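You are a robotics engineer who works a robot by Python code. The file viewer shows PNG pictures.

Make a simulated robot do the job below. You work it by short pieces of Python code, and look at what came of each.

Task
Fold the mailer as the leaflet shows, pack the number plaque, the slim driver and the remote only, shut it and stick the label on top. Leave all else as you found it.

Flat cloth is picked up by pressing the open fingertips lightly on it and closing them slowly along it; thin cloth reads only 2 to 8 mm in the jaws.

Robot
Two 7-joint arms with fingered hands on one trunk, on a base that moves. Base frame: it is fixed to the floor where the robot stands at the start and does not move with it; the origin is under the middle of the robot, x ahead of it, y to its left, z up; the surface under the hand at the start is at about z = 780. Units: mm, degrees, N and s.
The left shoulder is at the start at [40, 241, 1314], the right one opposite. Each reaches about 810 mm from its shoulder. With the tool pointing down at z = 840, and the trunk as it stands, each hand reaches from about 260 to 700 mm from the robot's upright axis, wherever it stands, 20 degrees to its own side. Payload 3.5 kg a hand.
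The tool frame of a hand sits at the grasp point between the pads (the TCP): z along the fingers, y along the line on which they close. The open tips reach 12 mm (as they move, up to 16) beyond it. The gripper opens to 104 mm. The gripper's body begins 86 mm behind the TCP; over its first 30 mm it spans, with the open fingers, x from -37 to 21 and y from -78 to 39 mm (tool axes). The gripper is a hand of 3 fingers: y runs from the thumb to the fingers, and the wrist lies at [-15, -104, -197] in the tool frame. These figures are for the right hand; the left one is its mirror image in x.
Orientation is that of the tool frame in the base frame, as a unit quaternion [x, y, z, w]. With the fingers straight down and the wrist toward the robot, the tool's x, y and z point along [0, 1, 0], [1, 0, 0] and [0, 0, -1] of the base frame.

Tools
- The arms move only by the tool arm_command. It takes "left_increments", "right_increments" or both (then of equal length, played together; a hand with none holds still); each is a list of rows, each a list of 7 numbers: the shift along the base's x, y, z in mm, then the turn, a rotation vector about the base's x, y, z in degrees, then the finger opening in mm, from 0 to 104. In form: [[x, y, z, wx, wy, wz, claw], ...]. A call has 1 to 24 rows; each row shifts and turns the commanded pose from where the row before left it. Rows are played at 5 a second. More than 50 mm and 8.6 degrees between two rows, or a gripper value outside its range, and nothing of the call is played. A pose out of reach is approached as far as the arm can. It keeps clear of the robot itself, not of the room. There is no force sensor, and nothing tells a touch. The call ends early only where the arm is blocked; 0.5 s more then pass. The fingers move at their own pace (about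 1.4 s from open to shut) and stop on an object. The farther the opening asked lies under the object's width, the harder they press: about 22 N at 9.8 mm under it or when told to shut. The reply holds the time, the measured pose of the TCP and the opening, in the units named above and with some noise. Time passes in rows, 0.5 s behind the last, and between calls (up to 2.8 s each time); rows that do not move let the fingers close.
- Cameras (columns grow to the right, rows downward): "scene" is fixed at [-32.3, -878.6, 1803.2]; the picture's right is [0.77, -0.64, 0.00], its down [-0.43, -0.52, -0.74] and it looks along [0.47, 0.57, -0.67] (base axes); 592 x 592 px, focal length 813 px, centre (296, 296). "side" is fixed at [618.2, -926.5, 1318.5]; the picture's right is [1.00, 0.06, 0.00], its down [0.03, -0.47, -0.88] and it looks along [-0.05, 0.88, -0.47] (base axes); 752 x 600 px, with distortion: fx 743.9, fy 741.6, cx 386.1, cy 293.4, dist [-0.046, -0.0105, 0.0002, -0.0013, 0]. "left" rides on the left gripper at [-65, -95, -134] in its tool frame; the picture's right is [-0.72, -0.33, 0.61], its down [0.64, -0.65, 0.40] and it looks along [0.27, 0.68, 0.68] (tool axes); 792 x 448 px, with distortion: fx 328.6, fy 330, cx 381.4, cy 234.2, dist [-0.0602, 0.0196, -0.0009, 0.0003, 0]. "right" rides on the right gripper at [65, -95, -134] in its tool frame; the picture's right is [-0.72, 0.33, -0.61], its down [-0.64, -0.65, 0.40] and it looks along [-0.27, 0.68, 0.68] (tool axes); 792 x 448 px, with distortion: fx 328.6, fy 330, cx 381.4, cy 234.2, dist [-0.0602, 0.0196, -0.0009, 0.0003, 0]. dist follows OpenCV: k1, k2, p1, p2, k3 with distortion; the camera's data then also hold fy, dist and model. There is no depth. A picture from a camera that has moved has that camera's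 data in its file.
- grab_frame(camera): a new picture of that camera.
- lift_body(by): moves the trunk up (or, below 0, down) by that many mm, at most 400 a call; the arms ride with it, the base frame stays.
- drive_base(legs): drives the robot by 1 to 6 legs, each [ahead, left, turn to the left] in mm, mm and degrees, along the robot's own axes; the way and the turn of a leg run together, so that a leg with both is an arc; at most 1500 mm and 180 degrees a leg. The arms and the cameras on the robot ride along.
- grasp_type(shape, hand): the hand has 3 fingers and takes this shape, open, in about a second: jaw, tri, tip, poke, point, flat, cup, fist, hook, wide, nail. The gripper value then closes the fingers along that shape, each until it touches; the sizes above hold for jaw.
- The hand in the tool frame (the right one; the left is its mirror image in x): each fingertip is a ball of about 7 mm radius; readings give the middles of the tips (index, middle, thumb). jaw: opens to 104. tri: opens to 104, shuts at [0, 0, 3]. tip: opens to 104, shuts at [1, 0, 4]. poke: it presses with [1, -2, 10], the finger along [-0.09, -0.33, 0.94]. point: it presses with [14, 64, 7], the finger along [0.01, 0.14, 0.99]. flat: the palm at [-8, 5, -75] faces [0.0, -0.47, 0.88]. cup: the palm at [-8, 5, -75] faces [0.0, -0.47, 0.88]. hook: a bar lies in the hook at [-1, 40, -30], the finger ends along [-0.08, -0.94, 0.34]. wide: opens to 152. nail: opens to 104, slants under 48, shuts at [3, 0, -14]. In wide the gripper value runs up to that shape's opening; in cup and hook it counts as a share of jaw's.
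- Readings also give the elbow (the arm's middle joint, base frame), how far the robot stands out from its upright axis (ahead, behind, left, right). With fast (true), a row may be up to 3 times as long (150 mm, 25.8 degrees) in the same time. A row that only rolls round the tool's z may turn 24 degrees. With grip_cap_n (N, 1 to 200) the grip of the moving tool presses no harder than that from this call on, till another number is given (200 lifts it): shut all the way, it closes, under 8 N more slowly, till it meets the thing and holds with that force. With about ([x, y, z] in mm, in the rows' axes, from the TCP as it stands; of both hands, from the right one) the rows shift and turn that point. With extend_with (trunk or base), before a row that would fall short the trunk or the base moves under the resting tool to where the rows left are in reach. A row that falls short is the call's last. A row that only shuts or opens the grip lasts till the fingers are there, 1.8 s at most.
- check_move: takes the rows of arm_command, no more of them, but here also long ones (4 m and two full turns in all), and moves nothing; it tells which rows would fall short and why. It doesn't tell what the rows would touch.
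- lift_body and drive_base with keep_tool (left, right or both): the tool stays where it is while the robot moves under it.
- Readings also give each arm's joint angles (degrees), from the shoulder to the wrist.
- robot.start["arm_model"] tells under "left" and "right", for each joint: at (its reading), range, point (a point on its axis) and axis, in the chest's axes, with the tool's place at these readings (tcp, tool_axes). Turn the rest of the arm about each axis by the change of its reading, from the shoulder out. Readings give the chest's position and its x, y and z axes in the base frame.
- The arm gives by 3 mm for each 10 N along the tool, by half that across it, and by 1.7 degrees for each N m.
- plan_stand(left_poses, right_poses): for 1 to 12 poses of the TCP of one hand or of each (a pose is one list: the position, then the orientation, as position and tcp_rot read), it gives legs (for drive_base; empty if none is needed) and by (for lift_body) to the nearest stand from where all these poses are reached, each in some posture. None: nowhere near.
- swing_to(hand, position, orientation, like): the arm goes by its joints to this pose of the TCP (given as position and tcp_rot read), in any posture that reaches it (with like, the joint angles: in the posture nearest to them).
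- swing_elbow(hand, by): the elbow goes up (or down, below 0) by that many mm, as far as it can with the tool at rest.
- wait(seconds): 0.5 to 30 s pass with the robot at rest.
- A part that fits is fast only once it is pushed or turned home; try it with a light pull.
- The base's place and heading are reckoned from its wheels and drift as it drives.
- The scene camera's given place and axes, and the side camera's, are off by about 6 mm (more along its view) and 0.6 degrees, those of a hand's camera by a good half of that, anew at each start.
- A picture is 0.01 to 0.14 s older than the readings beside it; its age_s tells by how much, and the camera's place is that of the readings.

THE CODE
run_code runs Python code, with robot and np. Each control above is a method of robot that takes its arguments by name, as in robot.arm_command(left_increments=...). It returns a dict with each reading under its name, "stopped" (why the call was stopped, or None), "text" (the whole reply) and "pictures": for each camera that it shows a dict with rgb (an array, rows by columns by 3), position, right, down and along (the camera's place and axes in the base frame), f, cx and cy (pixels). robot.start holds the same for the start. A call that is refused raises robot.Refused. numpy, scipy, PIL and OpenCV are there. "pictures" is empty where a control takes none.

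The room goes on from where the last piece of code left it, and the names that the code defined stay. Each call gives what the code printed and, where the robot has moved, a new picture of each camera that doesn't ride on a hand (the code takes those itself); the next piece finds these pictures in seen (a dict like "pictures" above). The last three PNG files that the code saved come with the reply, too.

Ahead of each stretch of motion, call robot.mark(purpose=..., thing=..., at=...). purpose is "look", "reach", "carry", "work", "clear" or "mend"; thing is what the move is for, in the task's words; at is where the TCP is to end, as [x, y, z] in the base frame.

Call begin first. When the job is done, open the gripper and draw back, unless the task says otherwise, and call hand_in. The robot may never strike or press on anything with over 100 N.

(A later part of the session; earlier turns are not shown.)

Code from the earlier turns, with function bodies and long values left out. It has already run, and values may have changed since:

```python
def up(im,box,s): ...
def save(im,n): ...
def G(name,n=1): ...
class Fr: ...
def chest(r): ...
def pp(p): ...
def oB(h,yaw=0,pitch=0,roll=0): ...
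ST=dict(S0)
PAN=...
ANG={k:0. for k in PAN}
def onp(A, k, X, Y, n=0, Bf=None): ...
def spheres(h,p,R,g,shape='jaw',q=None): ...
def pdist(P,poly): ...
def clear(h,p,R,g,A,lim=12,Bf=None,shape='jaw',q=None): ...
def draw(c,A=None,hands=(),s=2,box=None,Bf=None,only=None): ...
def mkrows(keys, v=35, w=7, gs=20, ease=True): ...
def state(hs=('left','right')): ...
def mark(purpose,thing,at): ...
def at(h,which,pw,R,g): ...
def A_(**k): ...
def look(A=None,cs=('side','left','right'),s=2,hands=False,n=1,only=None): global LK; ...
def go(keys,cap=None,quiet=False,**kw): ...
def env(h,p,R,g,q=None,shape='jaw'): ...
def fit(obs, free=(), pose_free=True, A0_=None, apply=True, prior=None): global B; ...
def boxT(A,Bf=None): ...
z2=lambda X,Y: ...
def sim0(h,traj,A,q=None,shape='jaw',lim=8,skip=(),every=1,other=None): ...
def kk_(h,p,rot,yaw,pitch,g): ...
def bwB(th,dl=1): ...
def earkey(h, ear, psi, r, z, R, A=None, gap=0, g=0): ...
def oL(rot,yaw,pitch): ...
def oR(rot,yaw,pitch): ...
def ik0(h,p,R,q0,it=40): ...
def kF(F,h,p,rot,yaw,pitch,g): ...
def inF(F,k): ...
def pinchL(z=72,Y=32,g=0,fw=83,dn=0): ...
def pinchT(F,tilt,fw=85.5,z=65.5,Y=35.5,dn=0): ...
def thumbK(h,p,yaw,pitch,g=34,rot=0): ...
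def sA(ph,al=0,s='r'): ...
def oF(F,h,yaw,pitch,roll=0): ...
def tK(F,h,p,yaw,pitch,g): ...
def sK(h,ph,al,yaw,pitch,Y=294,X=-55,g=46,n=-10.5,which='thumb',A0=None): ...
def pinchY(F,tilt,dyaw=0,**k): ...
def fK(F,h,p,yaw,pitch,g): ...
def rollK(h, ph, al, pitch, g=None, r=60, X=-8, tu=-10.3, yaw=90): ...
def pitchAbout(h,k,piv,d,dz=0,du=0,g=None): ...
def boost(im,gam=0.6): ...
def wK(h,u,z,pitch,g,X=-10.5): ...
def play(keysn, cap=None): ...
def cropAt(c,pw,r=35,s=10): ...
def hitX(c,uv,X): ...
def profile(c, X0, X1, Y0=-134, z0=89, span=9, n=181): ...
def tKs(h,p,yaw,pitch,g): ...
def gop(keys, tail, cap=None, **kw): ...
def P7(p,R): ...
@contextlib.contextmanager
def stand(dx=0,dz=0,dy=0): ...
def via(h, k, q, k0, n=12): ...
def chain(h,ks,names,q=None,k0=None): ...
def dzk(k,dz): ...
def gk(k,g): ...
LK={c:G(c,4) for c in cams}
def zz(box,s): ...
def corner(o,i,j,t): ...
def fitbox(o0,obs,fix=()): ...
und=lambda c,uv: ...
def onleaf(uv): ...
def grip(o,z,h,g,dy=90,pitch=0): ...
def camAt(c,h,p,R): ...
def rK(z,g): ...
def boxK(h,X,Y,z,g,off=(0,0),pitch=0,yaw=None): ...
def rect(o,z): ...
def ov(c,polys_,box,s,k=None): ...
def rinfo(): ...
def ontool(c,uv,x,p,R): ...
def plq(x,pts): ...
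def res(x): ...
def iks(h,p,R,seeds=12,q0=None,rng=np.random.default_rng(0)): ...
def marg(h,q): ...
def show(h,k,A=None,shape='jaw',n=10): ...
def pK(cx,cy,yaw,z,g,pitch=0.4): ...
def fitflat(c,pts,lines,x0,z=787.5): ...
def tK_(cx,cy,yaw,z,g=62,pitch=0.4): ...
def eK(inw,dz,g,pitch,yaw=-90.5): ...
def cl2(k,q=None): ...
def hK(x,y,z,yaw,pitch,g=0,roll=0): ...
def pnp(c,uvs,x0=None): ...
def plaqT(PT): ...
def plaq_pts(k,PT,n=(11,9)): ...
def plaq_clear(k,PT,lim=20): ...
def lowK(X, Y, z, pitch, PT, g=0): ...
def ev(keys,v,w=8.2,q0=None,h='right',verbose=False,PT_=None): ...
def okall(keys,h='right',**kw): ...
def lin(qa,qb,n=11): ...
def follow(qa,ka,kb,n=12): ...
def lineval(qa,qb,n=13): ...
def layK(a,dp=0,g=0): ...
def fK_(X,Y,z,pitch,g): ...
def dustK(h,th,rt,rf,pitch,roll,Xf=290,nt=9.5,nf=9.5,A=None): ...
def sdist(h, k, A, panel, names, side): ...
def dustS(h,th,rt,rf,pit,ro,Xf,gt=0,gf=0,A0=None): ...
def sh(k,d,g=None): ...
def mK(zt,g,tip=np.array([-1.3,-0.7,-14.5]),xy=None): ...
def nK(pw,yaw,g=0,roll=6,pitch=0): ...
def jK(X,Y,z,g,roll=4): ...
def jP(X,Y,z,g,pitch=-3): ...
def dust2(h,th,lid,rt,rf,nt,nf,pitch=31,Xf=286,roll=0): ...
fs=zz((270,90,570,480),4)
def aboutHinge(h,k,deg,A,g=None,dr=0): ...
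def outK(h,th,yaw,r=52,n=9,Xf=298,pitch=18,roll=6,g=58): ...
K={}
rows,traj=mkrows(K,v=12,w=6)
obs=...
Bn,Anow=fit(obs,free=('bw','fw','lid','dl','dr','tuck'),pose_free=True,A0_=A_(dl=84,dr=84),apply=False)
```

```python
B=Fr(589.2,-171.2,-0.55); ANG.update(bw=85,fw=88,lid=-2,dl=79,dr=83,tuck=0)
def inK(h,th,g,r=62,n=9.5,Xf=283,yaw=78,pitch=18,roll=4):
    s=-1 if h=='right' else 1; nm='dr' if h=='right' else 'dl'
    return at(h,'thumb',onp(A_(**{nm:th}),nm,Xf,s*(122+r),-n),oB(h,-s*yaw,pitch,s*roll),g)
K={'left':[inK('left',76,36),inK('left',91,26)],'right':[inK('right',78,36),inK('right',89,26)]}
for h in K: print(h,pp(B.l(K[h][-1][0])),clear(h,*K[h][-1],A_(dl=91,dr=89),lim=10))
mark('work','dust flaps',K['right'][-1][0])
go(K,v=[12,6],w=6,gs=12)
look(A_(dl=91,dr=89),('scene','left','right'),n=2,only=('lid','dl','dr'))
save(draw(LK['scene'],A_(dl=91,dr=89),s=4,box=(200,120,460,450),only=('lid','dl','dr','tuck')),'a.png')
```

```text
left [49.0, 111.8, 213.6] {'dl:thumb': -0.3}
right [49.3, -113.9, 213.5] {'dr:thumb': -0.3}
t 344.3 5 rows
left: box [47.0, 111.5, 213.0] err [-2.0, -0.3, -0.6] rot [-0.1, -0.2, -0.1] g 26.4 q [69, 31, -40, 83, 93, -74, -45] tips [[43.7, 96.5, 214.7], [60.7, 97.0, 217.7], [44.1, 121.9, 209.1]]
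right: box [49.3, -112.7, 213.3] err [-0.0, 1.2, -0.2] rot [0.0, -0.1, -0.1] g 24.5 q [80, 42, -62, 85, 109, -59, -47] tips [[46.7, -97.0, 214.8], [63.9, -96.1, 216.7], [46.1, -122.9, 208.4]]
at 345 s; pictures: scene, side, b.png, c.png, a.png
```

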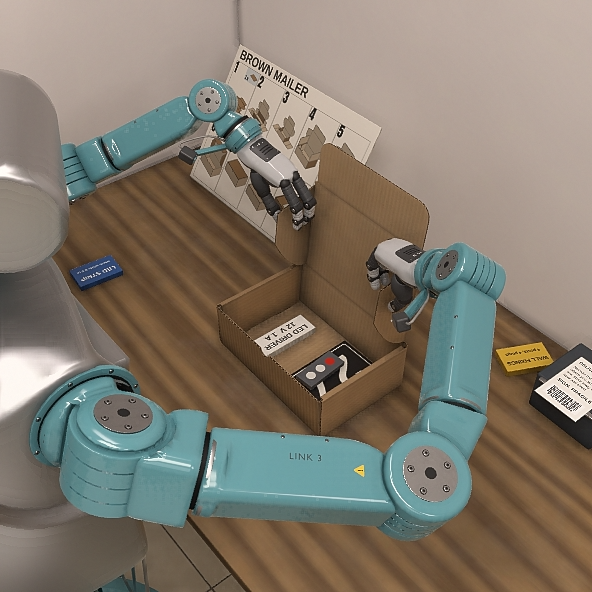

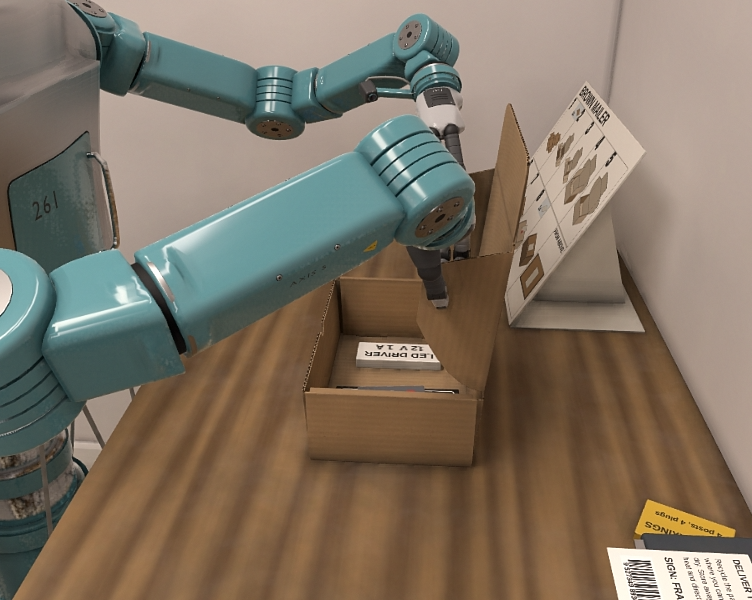

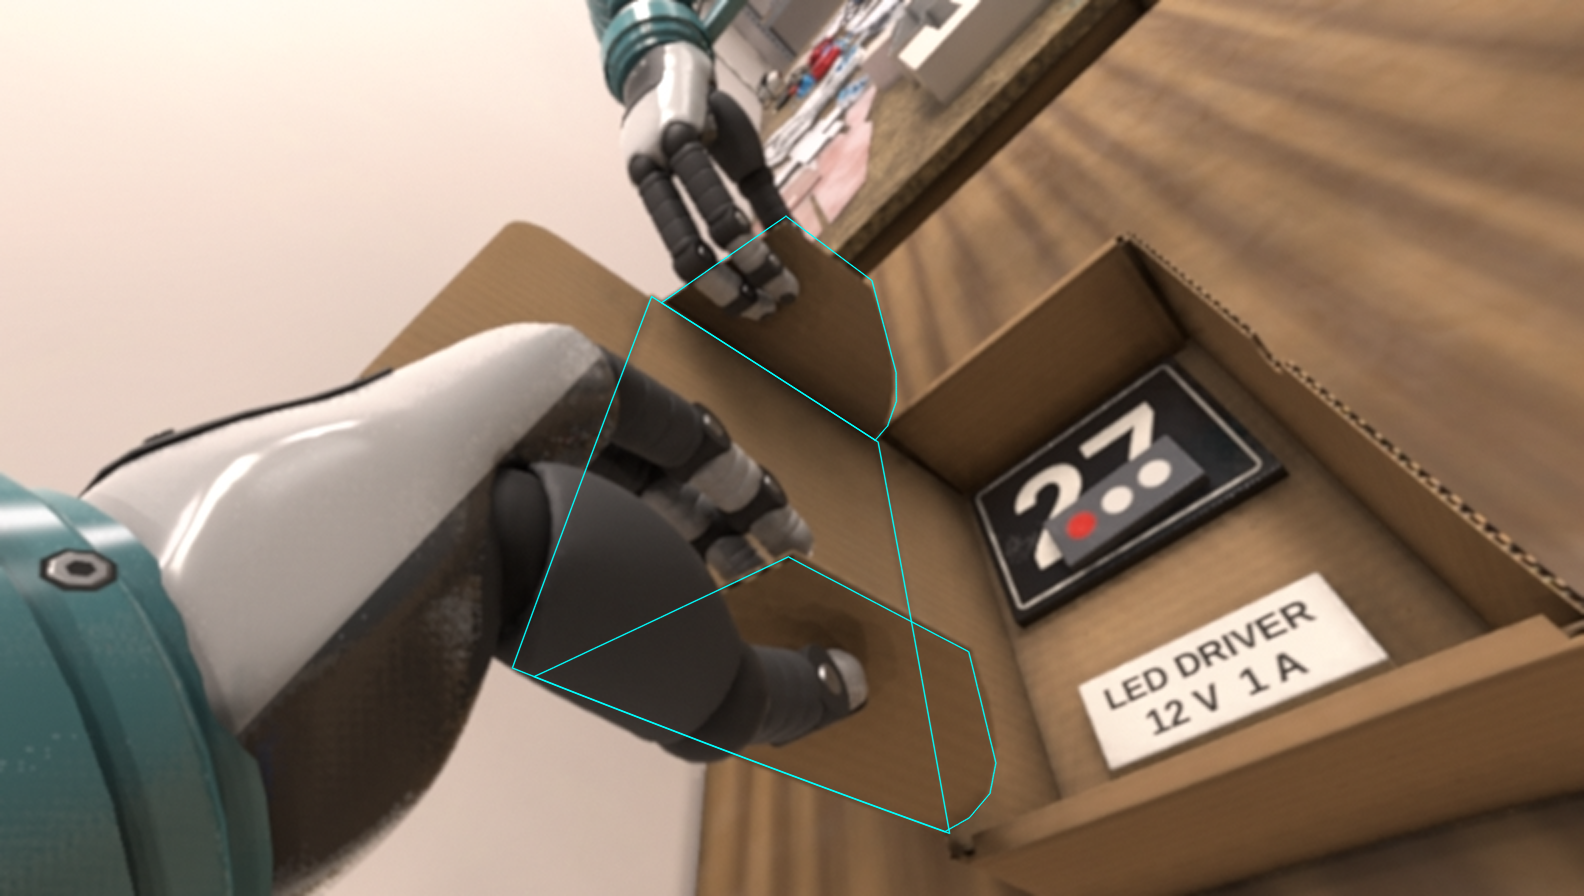

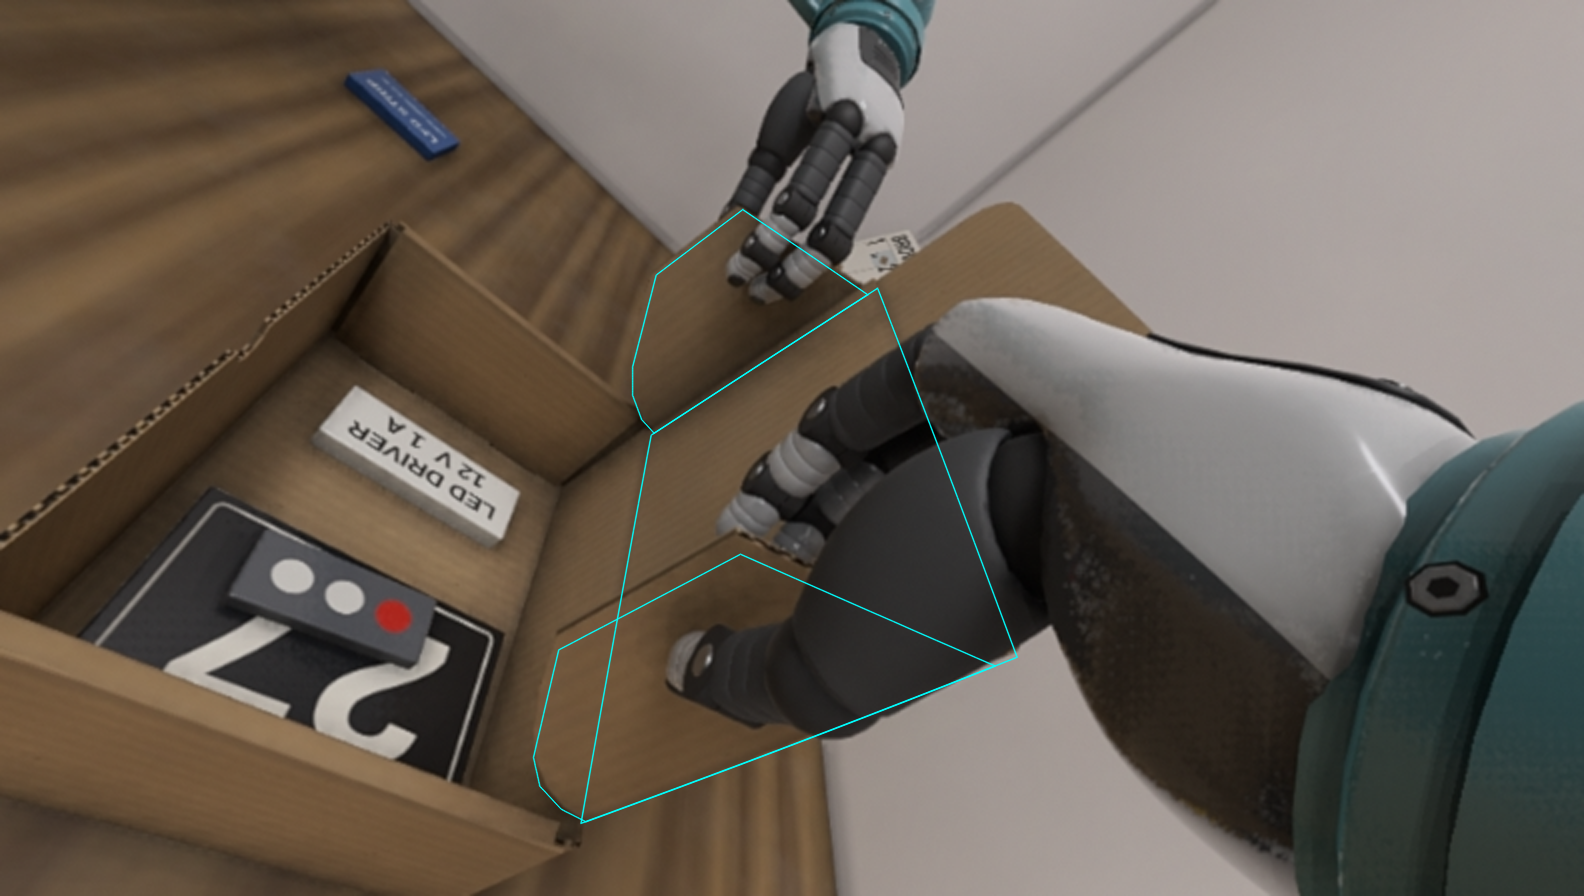

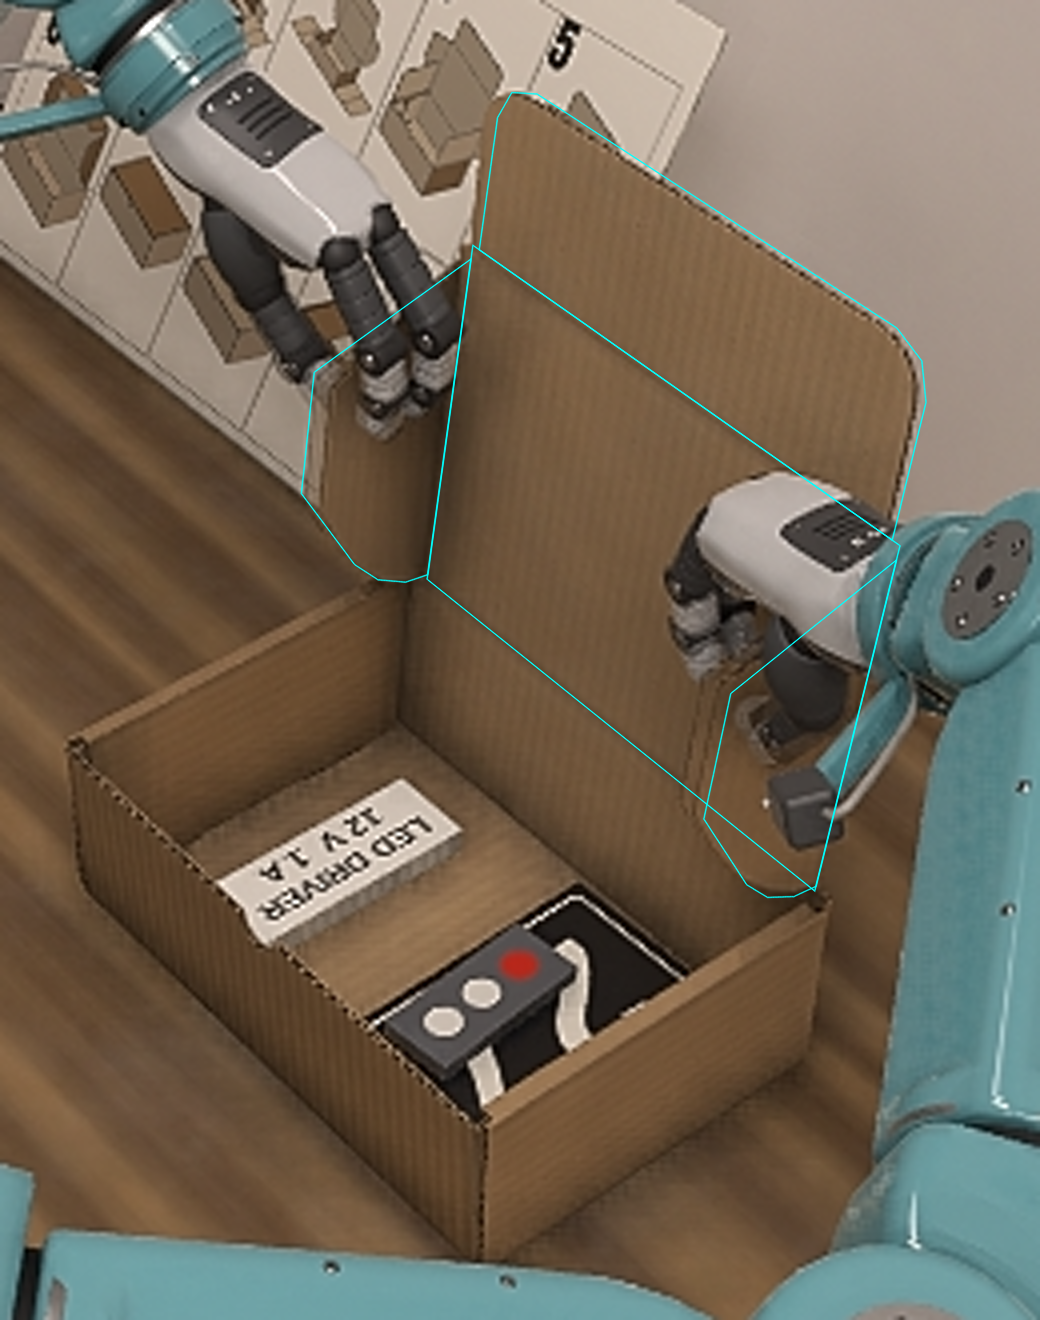

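```python
look(A_(dl=91,dr=89),('scene','left','right'),n=3,only=('lid','dl','dr'))
save(draw(LK['scene'],A_(dl=91,dr=89),s=4,box=(200,120,460,450),only=('lid','dl','dr','tuck')),'a.png')
r=robot.grab_frame(camera='left'); print(r['text'][:600])
```

```text
taken
at 345 s; pictures: b.png, c.png, a.png
```

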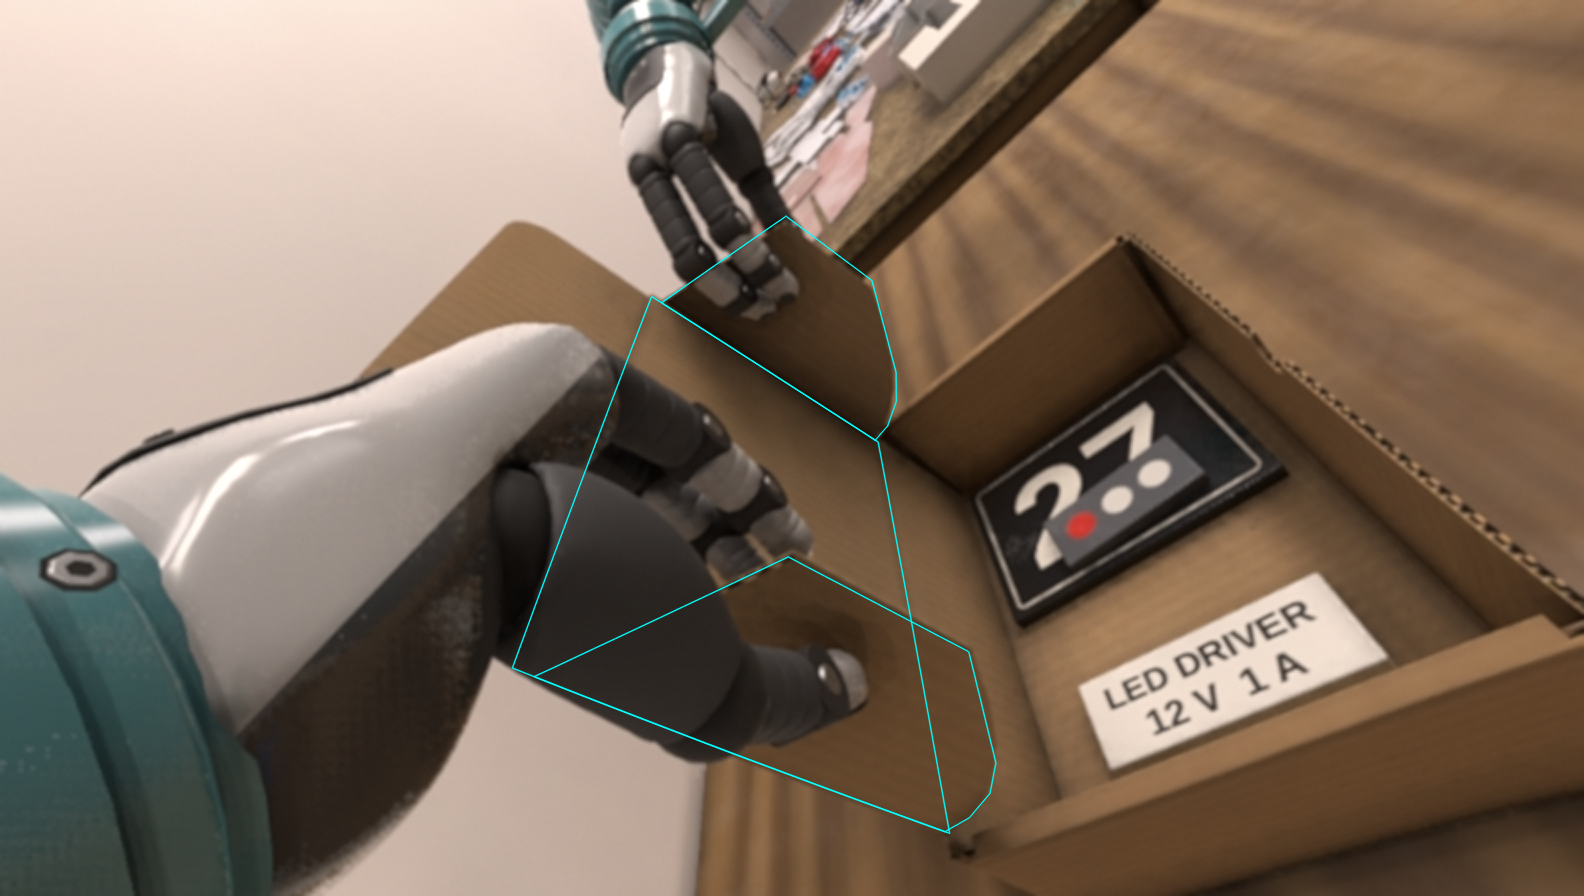

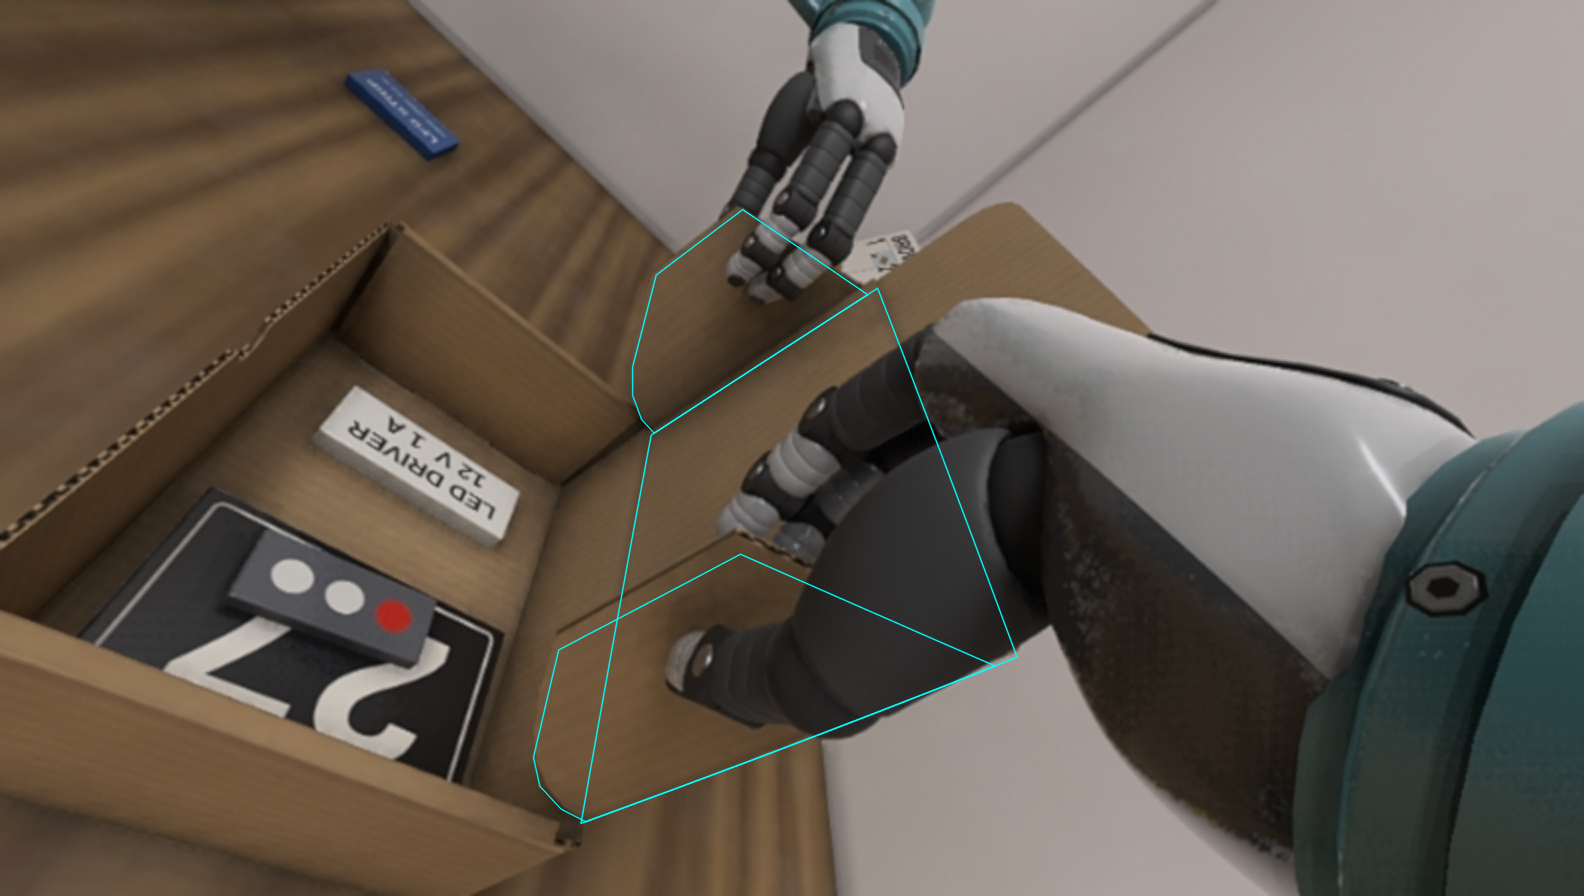

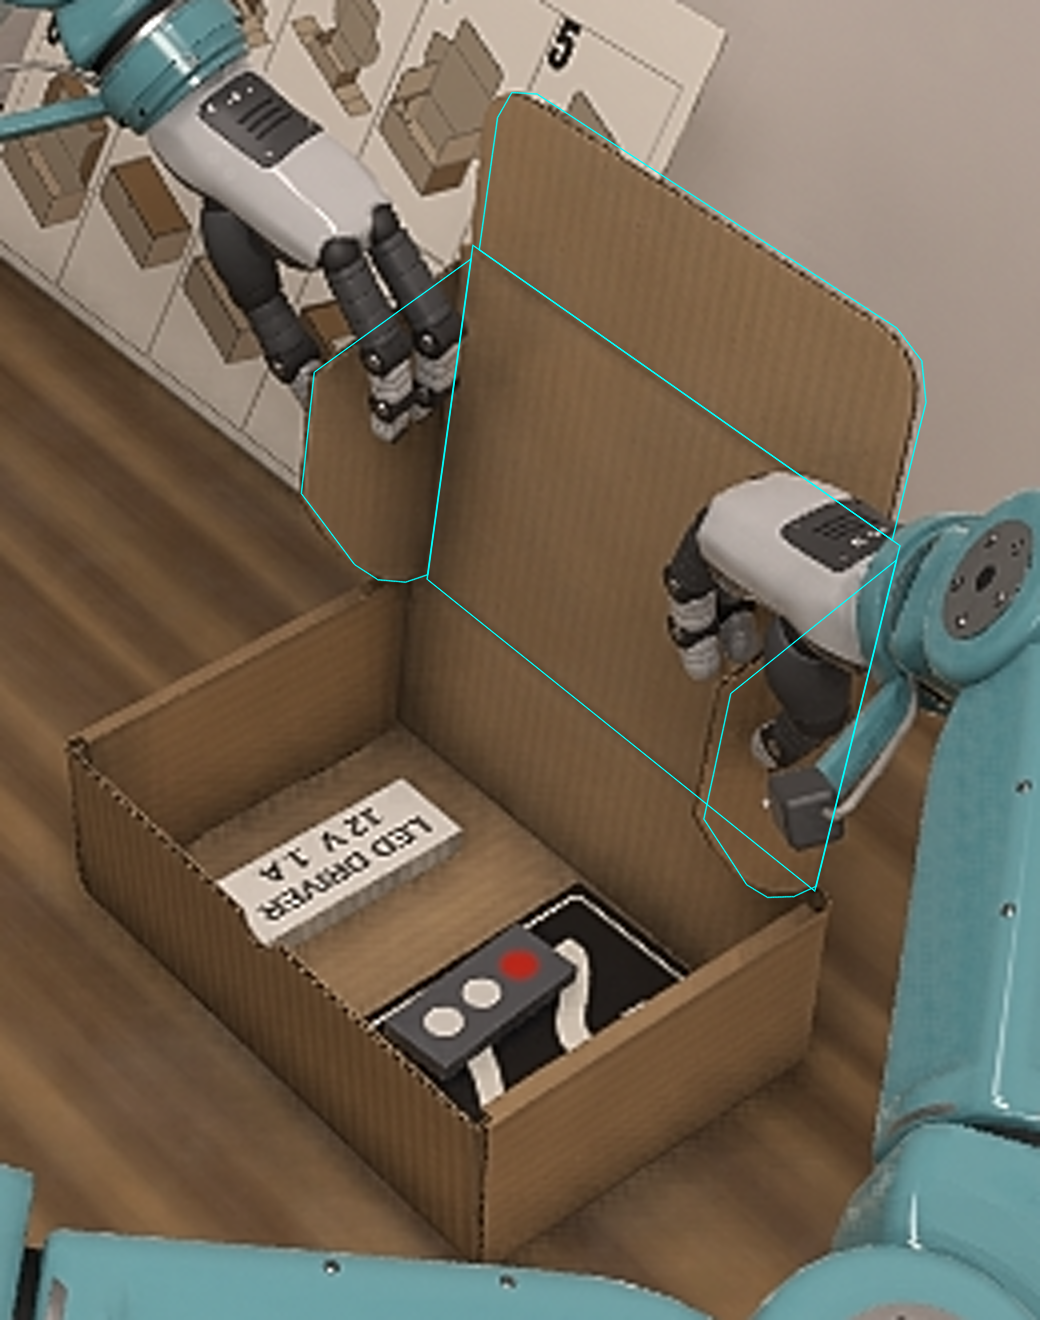

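```python
ANG['dl']=91; ANG['dr']=93
state()
look(ANG,('scene','side','right'))
```

```text
left: box [47.0, 111.5, 213.0] err [-2.0, -0.3, -0.6] rot [-0.1, -0.2, -0.1] g 26.4 q [69, 31, -40, 83, 93, -74, -45] tips [[43.7, 96.5, 214.7], [60.7, 97.0, 217.7], [44.1, 121.9, 209.1]]
right: box [49.3, -112.7, 213.3] err [-0.0, 1.2, -0.2] rot [0.0, -0.1, -0.1] g 24.5 q [80, 42, -62, 85, 109, -59, -47] tips [[46.7, -97.0, 214.8], [63.9, -96.1, 216.7], [46.1, -122.9, 208.4]]
at 345 s; pictures: a.png, b.png, c.png
```

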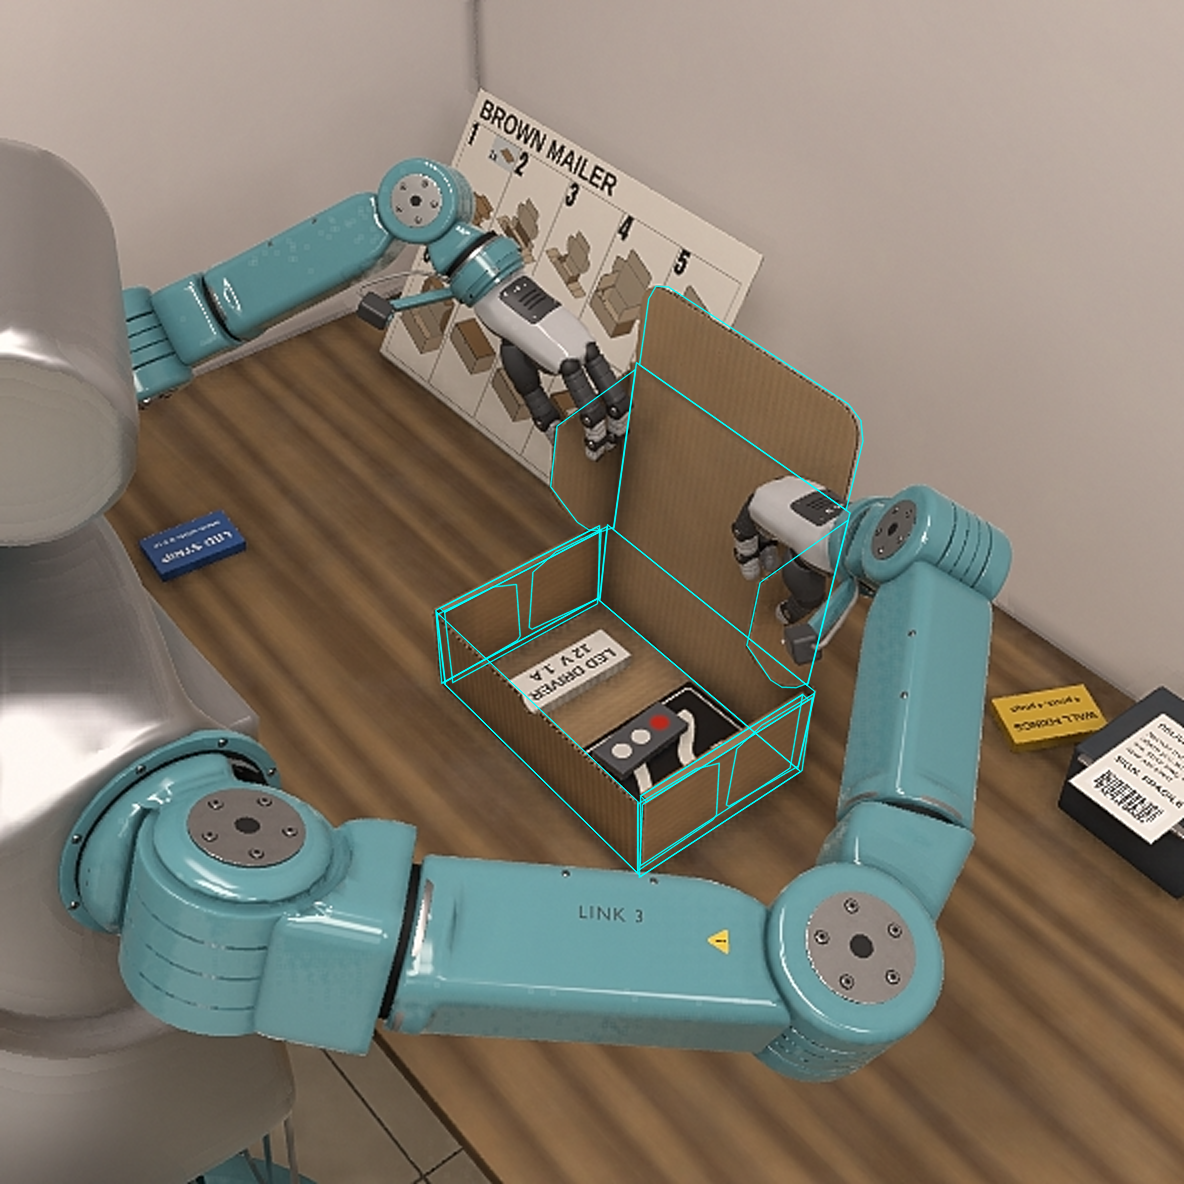

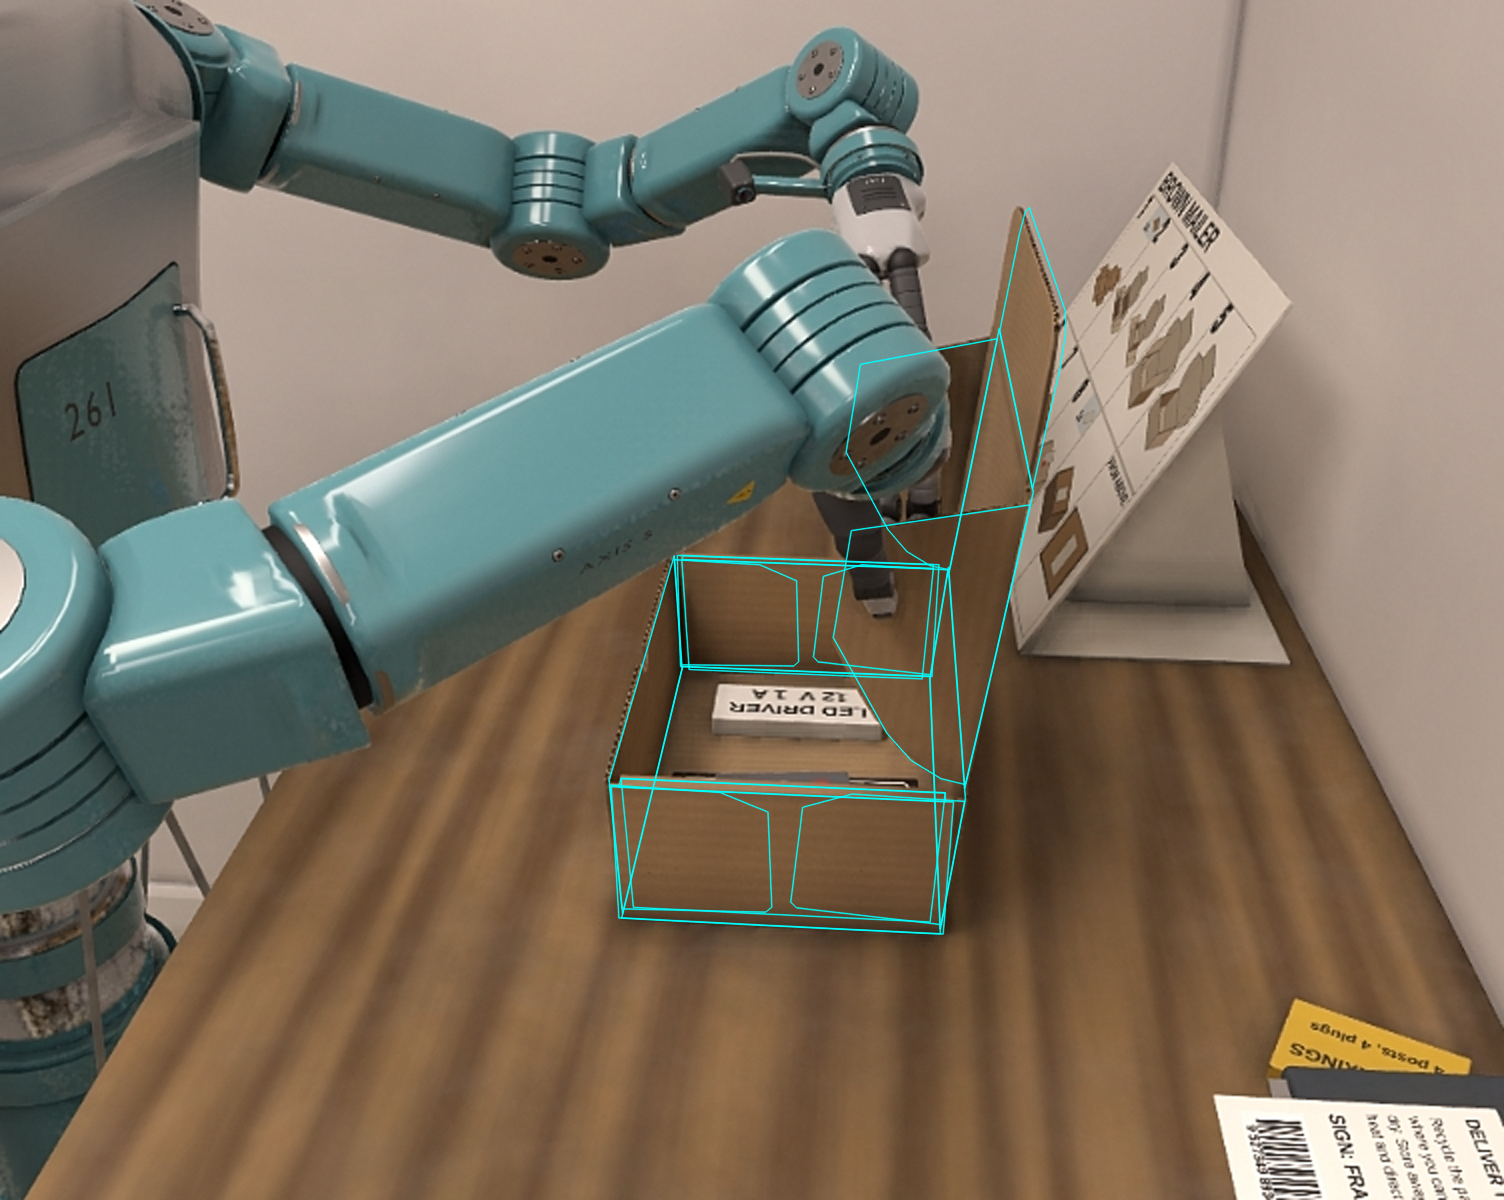

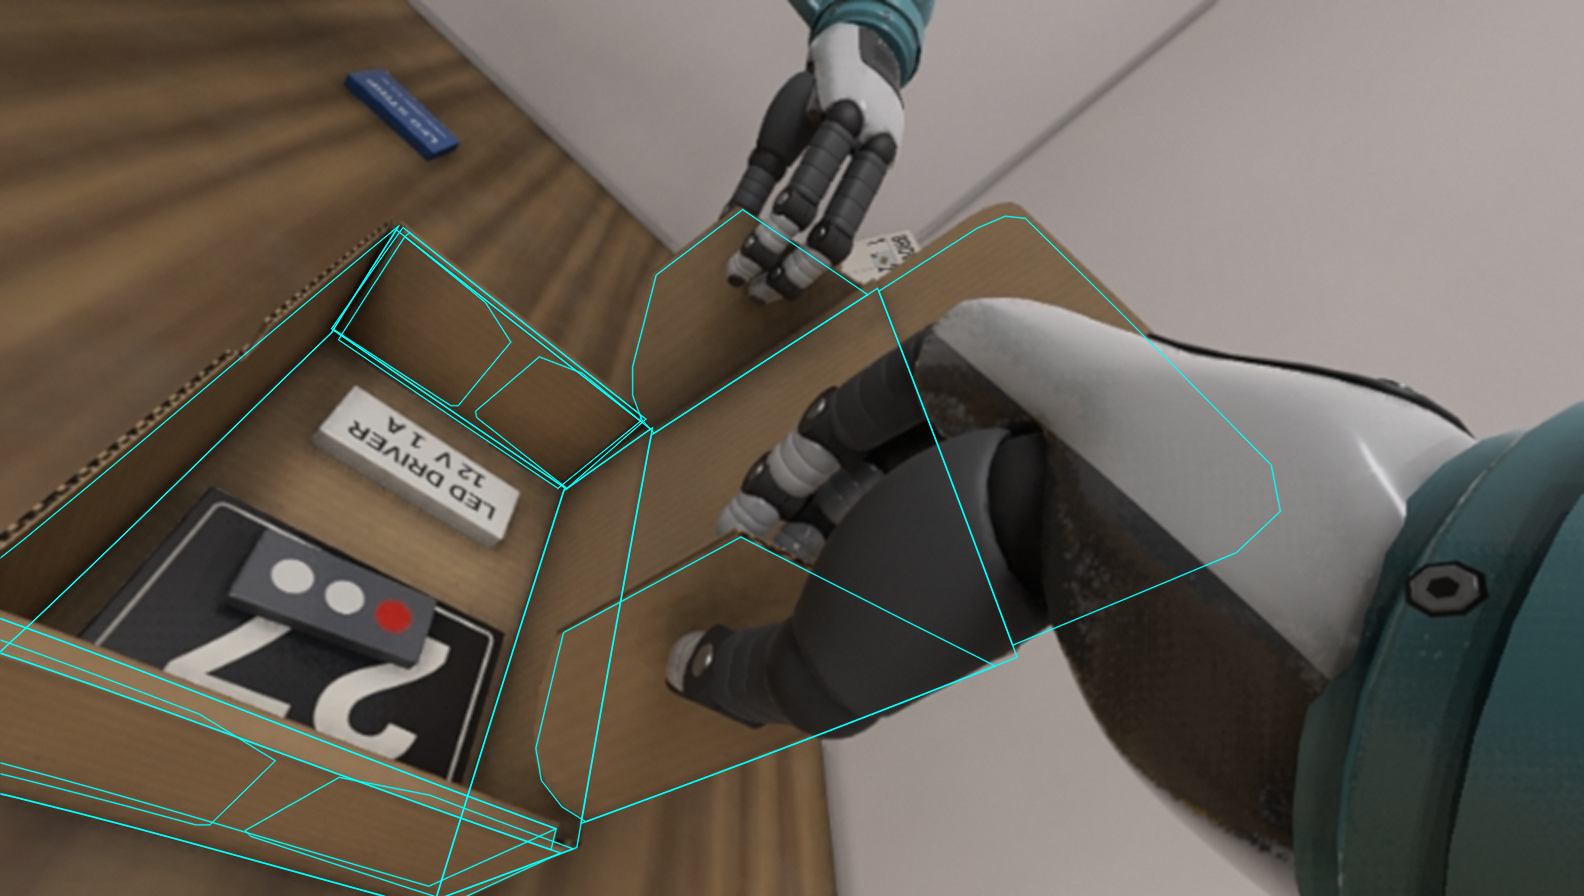

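```python
import itertools
res=[]
q0=np.array(ST['left_joint angles'],float)
for yaw,pitch,roll,Y,g in itertools.product((-60,-70,-80,-90),(10,20,30,45),(0,-10,-20,-30),(40,70,100),(0,)):
    R=oB('left',yaw,pitch,roll)
    k=(B.w([103,Y,50]),R,g)
    # slide in X till touching the back wall
    for it in range(4):
        c=clear('left',*k,ANG,lim=60); d=min([v for n,v in c.items() if n.split(':')[0] in('bw','ebl','sl','pl')] or [60])
        k=sh(k,(-(d-1),0,0))
    q,e=ik0('left',k[0],k[1],q0,it=100)
    c=clear('left',*k,ANG,lim=60,q=q)
    dl=min([v for n,v in c.items() if n.split(':')[0] in('lid','dl','tuck')] or [60])
    who=min([(v,n) for n,v in c.items() if n.split(':')[0] in('bw','ebl','sl','pl')])
    if e<1: res.append((yaw,pitch,roll,Y,round(B.l(k[0])[0]),dl,who,np.round(q).astype(int).tolist(),env('left',*k,q=q)))
for r in res:
    if r[5]>0 and r[4]<112: print(r)
```

```text
at 345 s; pictures: none, as the robot has not moved
```

```python
print(len(res))
for r in sorted(res,key=lambda r:r[4])[:40]: print(r)
print(chest(ST))
```

```text
48
(-60, 20, -20, 100, 116, 5.7, (1.0, 'bw:thumb'), [70, 10, -38, 25, 98, -66, -63], {})
(-80, 10, 0, 70, 116, -17.1, (1.0, 'bw:thumb'), [78, 2, -46, 17, 90, -70, -83], {})
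(-80, 10, 0, 100, 116, -13.6, (1.0, 'bw:thumb'), [77, 6, -45, 20, 91, -72, -83], {})
(-60, 45, -30, 100, 117, 17.5, (1.0, 'bw:thumb'), [60, 10, -22, 23, 115, -65, -77], {})
(-70, 20, -10, 40, 117, -17.1, (1.0, 'bw:thumb'), [77, -1, -39, 11, 97, -65, -79], {})
(-70, 20, -10, 70, 117, -9.8, (1.0, 'bw:thumb'), [76, 3, -39, 14, 97, -68, -80], {})
(-70, 20, -10, 100, 117, -1.5, (1.0, 'bw:thumb'), [76, 6, -38, 13, 98, -70, -81], {})
(-70, 30, -10, 100, 117, -2.2, (1.0, 'bw:thumb'), [71, 8, -33, 17, 104, -70, -87], {})
(-60, 10, -10, 40, 118, -23.4, (1.0, 'bw:thumb'), [71, 6, -47, 37, 84, -59, -48], {})
(-60, 10, -10, 70, 118, -16.1, (1.0, 'bw:thumb'), [70, 10, -46, 39, 85, -61, -50], {})
(-60, 10, -10, 100, 118, -3.4, (1.0, 'bw:thumb'), [70, 13, -45, 39, 87, -63, -52], {})
(-60, 20, -20, 40, 118, -15.5, (1.0, 'bw:thumb'), [71, 4, -39, 24, 96, -61, -60], {})
(-60, 20, -20, 70, 118, -3.0, (1.0, 'bw:thumb'), [71, 7, -38, 25, 97, -64, -62], {})
(-60, 30, -20, 100, 118, 8.6, (0.9, 'bw:thumb'), [63, 13, -32, 33, 103, -62, -67], {})
(-70, 45, 0, 100, 118, -7.0, (0.9, 'bw:thumb'), [62, 10, -24, 23, 113, -70, -105], {})
(-60, 45, -20, 100, 120, 12.2, (0.8, 'bw:thumb'), [56, 12, -22, 34, 113, -61, -80], {})
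(-70, 10, 0, 70, 120, -17.1, (1.0, 'bw:thumb'), [71, 10, -47, 41, 84, -62, -62], {})
(-70, 10, 0, 100, 120, -13.3, (1.0, 'bw:thumb'), [70, 13, -46, 42, 86, -64, -64], {})
(-70, 10, 0, 40, 121, -30.5, (1.0, 'bw:thumb'), [71, 6, -48, 39, 83, -60, -60], {})
(-60, 20, -10, 100, 123, -0.5, (1.0, 'bw:thumb'), [65, 15, -39, 43, 92, -59, -59], {})
(-70, 30, 0, 100, 123, -11.0, (0.9, 'bw:thumb'), [63, 14, -33, 37, 101, -63, -85], {})
(-60, 20, -10, 40, 124, -17.0, (1.0, 'bw:thumb'), [65, 9, -42, 42, 89, -55, -55], {})
(-60, 20, -10, 70, 124, -13.6, (1.0, 'bw:thumb'), [65, 12, -41, 43, 91, -57, -57], {})
(-70, 20, 0, 40, 124, -17.1, (1.0, 'bw:thumb'), [67, 8, -42, 39, 90, -58, -70], {})
(-70, 20, 0, 70, 124, -17.1, (1.0, 'bw:thumb'), [67, 11, -41, 40, 92, -60, -72], {})
(-70, 20, 0, 100, 124, -10.4, (1.0, 'bw:thumb'), [66, 14, -40, 40, 93, -62, -74], {})
(-60, 10, 0, 40, 125, -35.1, (1.0, 'bw:thumb'), [68, 10, -50, 50, 75, -54, -42], {})
(-60, 10, 0, 70, 125, -16.7, (1.0, 'bw:thumb'), [67, 13, -49, 52, 77, -55, -45], {})
(-60, 10, 0, 100, 125, -14.1, (1.0, 'bw:thumb'), [66, 17, -47, 53, 79, -57, -47], {})
(-60, 30, -10, 100, 125, 0.4, (0.9, 'bw:thumb'), [59, 15, -33, 44, 99, -56, -68], {})
(-60, 30, -20, 40, 125, -13.8, (1.0, 'bw:thumb'), [65, 6, -33, 29, 101, -58, -67], {})
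(-60, 30, -20, 70, 125, -0.3, (1.0, 'bw:thumb'), [65, 9, -32, 28, 102, -60, -68], {})
(-60, 45, -10, 100, 125, 3.4, (0.6, 'bw:thumb'), [53, 13, -22, 40, 111, -58, -86], {})
(-70, 30, 0, 40, 129, -17.3, (1.0, 'bw:thumb'), [65, 6, -35, 33, 99, -58, -84], {})
(-70, 30, 0, 70, 129, -13.8, (1.0, 'bw:thumb'), [65, 9, -34, 33, 100, -61, -86], {})
(-60, 20, 0, 40, 130, -16.3, (1.0, 'bw:thumb'), [63, 11, -44, 52, 82, -49, -53], {})
(-60, 20, 0, 70, 130, -16.3, (1.0, 'bw:thumb'), [62, 15, -42, 53, 84, -51, -55], {})
(-60, 20, 0, 100, 130, -9.8, (1.0, 'bw:thumb'), [61, 18, -41, 53, 86, -53, -58], {})
(-60, 45, 0, 100, 130, -4.8, (0.6, 'bw:thumb'), [51, 13, -22, 45, 110, -55, -93], {})
(-60, 30, -10, 40, 131, -17.2, (1.0, 'bw:thumb'), [61, 9, -35, 41, 96, -52, -66], {})
(array([ 119.6, -166.9, 1162.5]), array([[ 0.9863, -0.0063,  0.1649],
       [ 0.0062,  1.    ,  0.001 ],
       [-0.1649,  0.    ,  0.9863]]))
at 345 s; pictures: none, as the robot has not moved
```

```python
def contact(h,k,A,pans=('bw','ebl','sl','pl')):
    N,P,Rr=spheres(h,*k); T=boxT(A); best=(1e9,)
    for n in pans:
        Pl=(P-T[n][:3,3])@T[n][:3,:3]; d=pdist(Pl,PAN[n][3])-Rr; i=d.argmin()
        if d[i]<best[0]: best=(round(float(d[i]),1),n,str(N[i]),np.round(B.l(P[i])).tolist())
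    return best
res=[]
for yaw,pitch,roll,Y,g,z in itertools.product((-45,-60,-70),(15,30,45,60),(-10,-20,-30,-40),(90,110),(30,60,90),(45,65)):
    R=oB('left',yaw,pitch,roll)
    k=at('left','index',B.w([125,Y,z]),R,g)
    for it in range(4):
        d=contact('left',k,ANG)[0]; k=sh(k,(-(d-1),0,0))
    who=contact('left',k,ANG)
    if who[2]!='index' or who[3][1]>126: continue
    q,e=ik0('left',k[0],k[1],q0,it=60)
    if e>1 or q[3]<20: continue
    c=clear('left',*k,ANG,lim=60,q=q)
    dl=min([v for n,v in c.items() if n.split(':')[0] in('lid','dl','tuck')] or [60])
    dt=min([v for n,v in c.items() if n.split(':')[0] in('table',)] or [60])
    res.append((yaw,pitch,roll,Y,g,z,dl,dt,who,np.round(q).astype(int).tolist(),env('left',*k,q=q)))
for r in sorted(res,key=lambda r:-r[6])[:25]: print(r)
```

```text
(-45, 15, -40, 110, 60, 45, 13.7, 18.8, (1.0, 'bw', 'index', [100.0, 110.0, 45.0]), [58, 21, -36, 44, 102, -65, -37], {})
(-60, 30, -30, 110, 60, 45, 11.7, 2.2, (1.0, 'bw', 'index', [102.0, 120.0, 56.0]), [59, 17, -31, 33, 108, -69, -64], {})
(-60, 15, -20, 110, 30, 45, 7.9, 24.7, (1.9, 'bw', 'index', [101.0, 110.0, 45.0]), [66, 17, -40, 37, 96, -69, -56], {})
(-45, 15, -30, 110, 60, 45, 6.9, 17.9, (1.0, 'bw', 'index', [102.0, 118.0, 57.0]), [55, 25, -38, 57, 95, -59, -33], {})
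(-45, 15, -40, 110, 60, 65, 5.4, 38.8, (1.0, 'bw', 'index', [102.0, 110.0, 65.0]), [59, 23, -36, 48, 101, -65, -33], {})
(-60, 15, -30, 90, 60, 65, 5.2, 37.9, (1.3, 'bw', 'index', [102.0, 90.0, 65.0]), [72, 12, -40, 22, 100, -76, -57], {})
(-60, 15, -20, 110, 30, 65, 4.6, 44.7, (1.0, 'bw', 'index', [102.0, 110.0, 65.0]), [67, 18, -41, 42, 95, -69, -52], {})
(-60, 15, -30, 110, 90, 65, 3.3, 31.2, (1.0, 'bw', 'index', [104.0, 121.0, 76.0]), [70, 17, -39, 26, 101, -78, -57], {})
(-60, 15, -20, 110, 60, 45, 2.9, 17.5, (1.0, 'bw', 'index', [103.0, 116.0, 59.0]), [64, 20, -40, 42, 96, -69, -55], {})
(-60, 30, -30, 110, 60, 65, 2.8, 22.2, (1.0, 'bw', 'index', [104.0, 120.0, 76.0]), [58, 20, -31, 39, 108, -68, -59], {})
(-60, 15, -30, 90, 90, 45, 2.6, 11.2, (1.0, 'bw', 'index', [102.0, 101.0, 56.0]), [70, 13, -40, 22, 101, -76, -60], {})
(-45, 15, -30, 110, 60, 65, 1.8, 37.9, (1.0, 'bw', 'index', [104.0, 118.0, 77.0]), [56, 26, -38, 60, 94, -60, -30], {})
(-60, 30, -20, 110, 60, 65, 1.6, 20.5, (1.0, 'bw', 'index', [105.0, 126.0, 87.0]), [55, 22, -32, 49, 104, -63, -61], {})
(-60, 15, -20, 110, 60, 65, 1.4, 37.5, (1.0, 'bw', 'index', [104.0, 116.0, 79.0]), [65, 21, -40, 45, 96, -70, -52], {})
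(-70, 15, -10, 110, 90, 65, 1.4, 30.1, (1.0, 'bw', 'index', [105.0, 125.0, 89.0]), [68, 20, -41, 39, 96, -73, -68], {})
(-60, 15, -10, 110, 60, 45, 1.2, 17.6, (1.0, 'bw', 'index', [105.0, 126.0, 91.0]), [60, 23, -41, 54, 91, -62, -53], {})
(-60, 30, -40, 90, 90, 65, 1.2, 13.6, (1.0, 'bw', 'index', [106.0, 124.0, 87.0]), [61, 16, -31, 29, 111, -73, -57], {})
(-70, 15, -10, 110, 60, 45, 1.2, 17.6, (1.0, 'bw', 'index', [105.0, 126.0, 91.0]), [69, 16, -41, 33, 96, -72, -71], {})
(-70, 30, -10, 110, 60, 65, 1.2, 19.9, (1.0, 'bw', 'index', [105.0, 124.0, 88.0]), [63, 18, -33, 35, 105, -71, -80], {})
(-60, 15, -30, 90, 90, 65, 1.1, 31.2, (1.0, 'bw', 'index', [104.0, 101.0, 76.0]), [69, 16, -40, 30, 100, -76, -54], {})
(-60, 15, -10, 110, 90, 65, 0.9, 30.1, (1.0, 'bw', 'index', [105.0, 125.0, 89.0]), [60, 26, -41, 59, 91, -63, -51], {})
(-60, 30, -30, 90, 90, 65, 0.7, 9.4, (1.0, 'bw', 'index', [106.0, 122.0, 90.0]), [57, 19, -32, 41, 107, -67, -59], {})
(-60, 15, -20, 90, 90, 45, 0.5, 10.2, (1.0, 'bw', 'index', [106.0, 122.0, 91.0]), [63, 19, -40, 43, 96, -68, -54], {})
(-45, 15, -10, 110, 60, 45, 0.1, 17.6, (1.0, 'bw', 'index', [105.0, 125.0, 91.0]), [53, 29, -42, 73, 77, -49, -26], {})
(-45, 15, -40, 90, 90, 65, 0.0, 32.9, (1.0, 'bw', 'index', [105.0, 115.0, 88.0]), [56, 23, -37, 54, 100, -63, -30], {})
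at 345 s; pictures: none, as the robot has not moved
```

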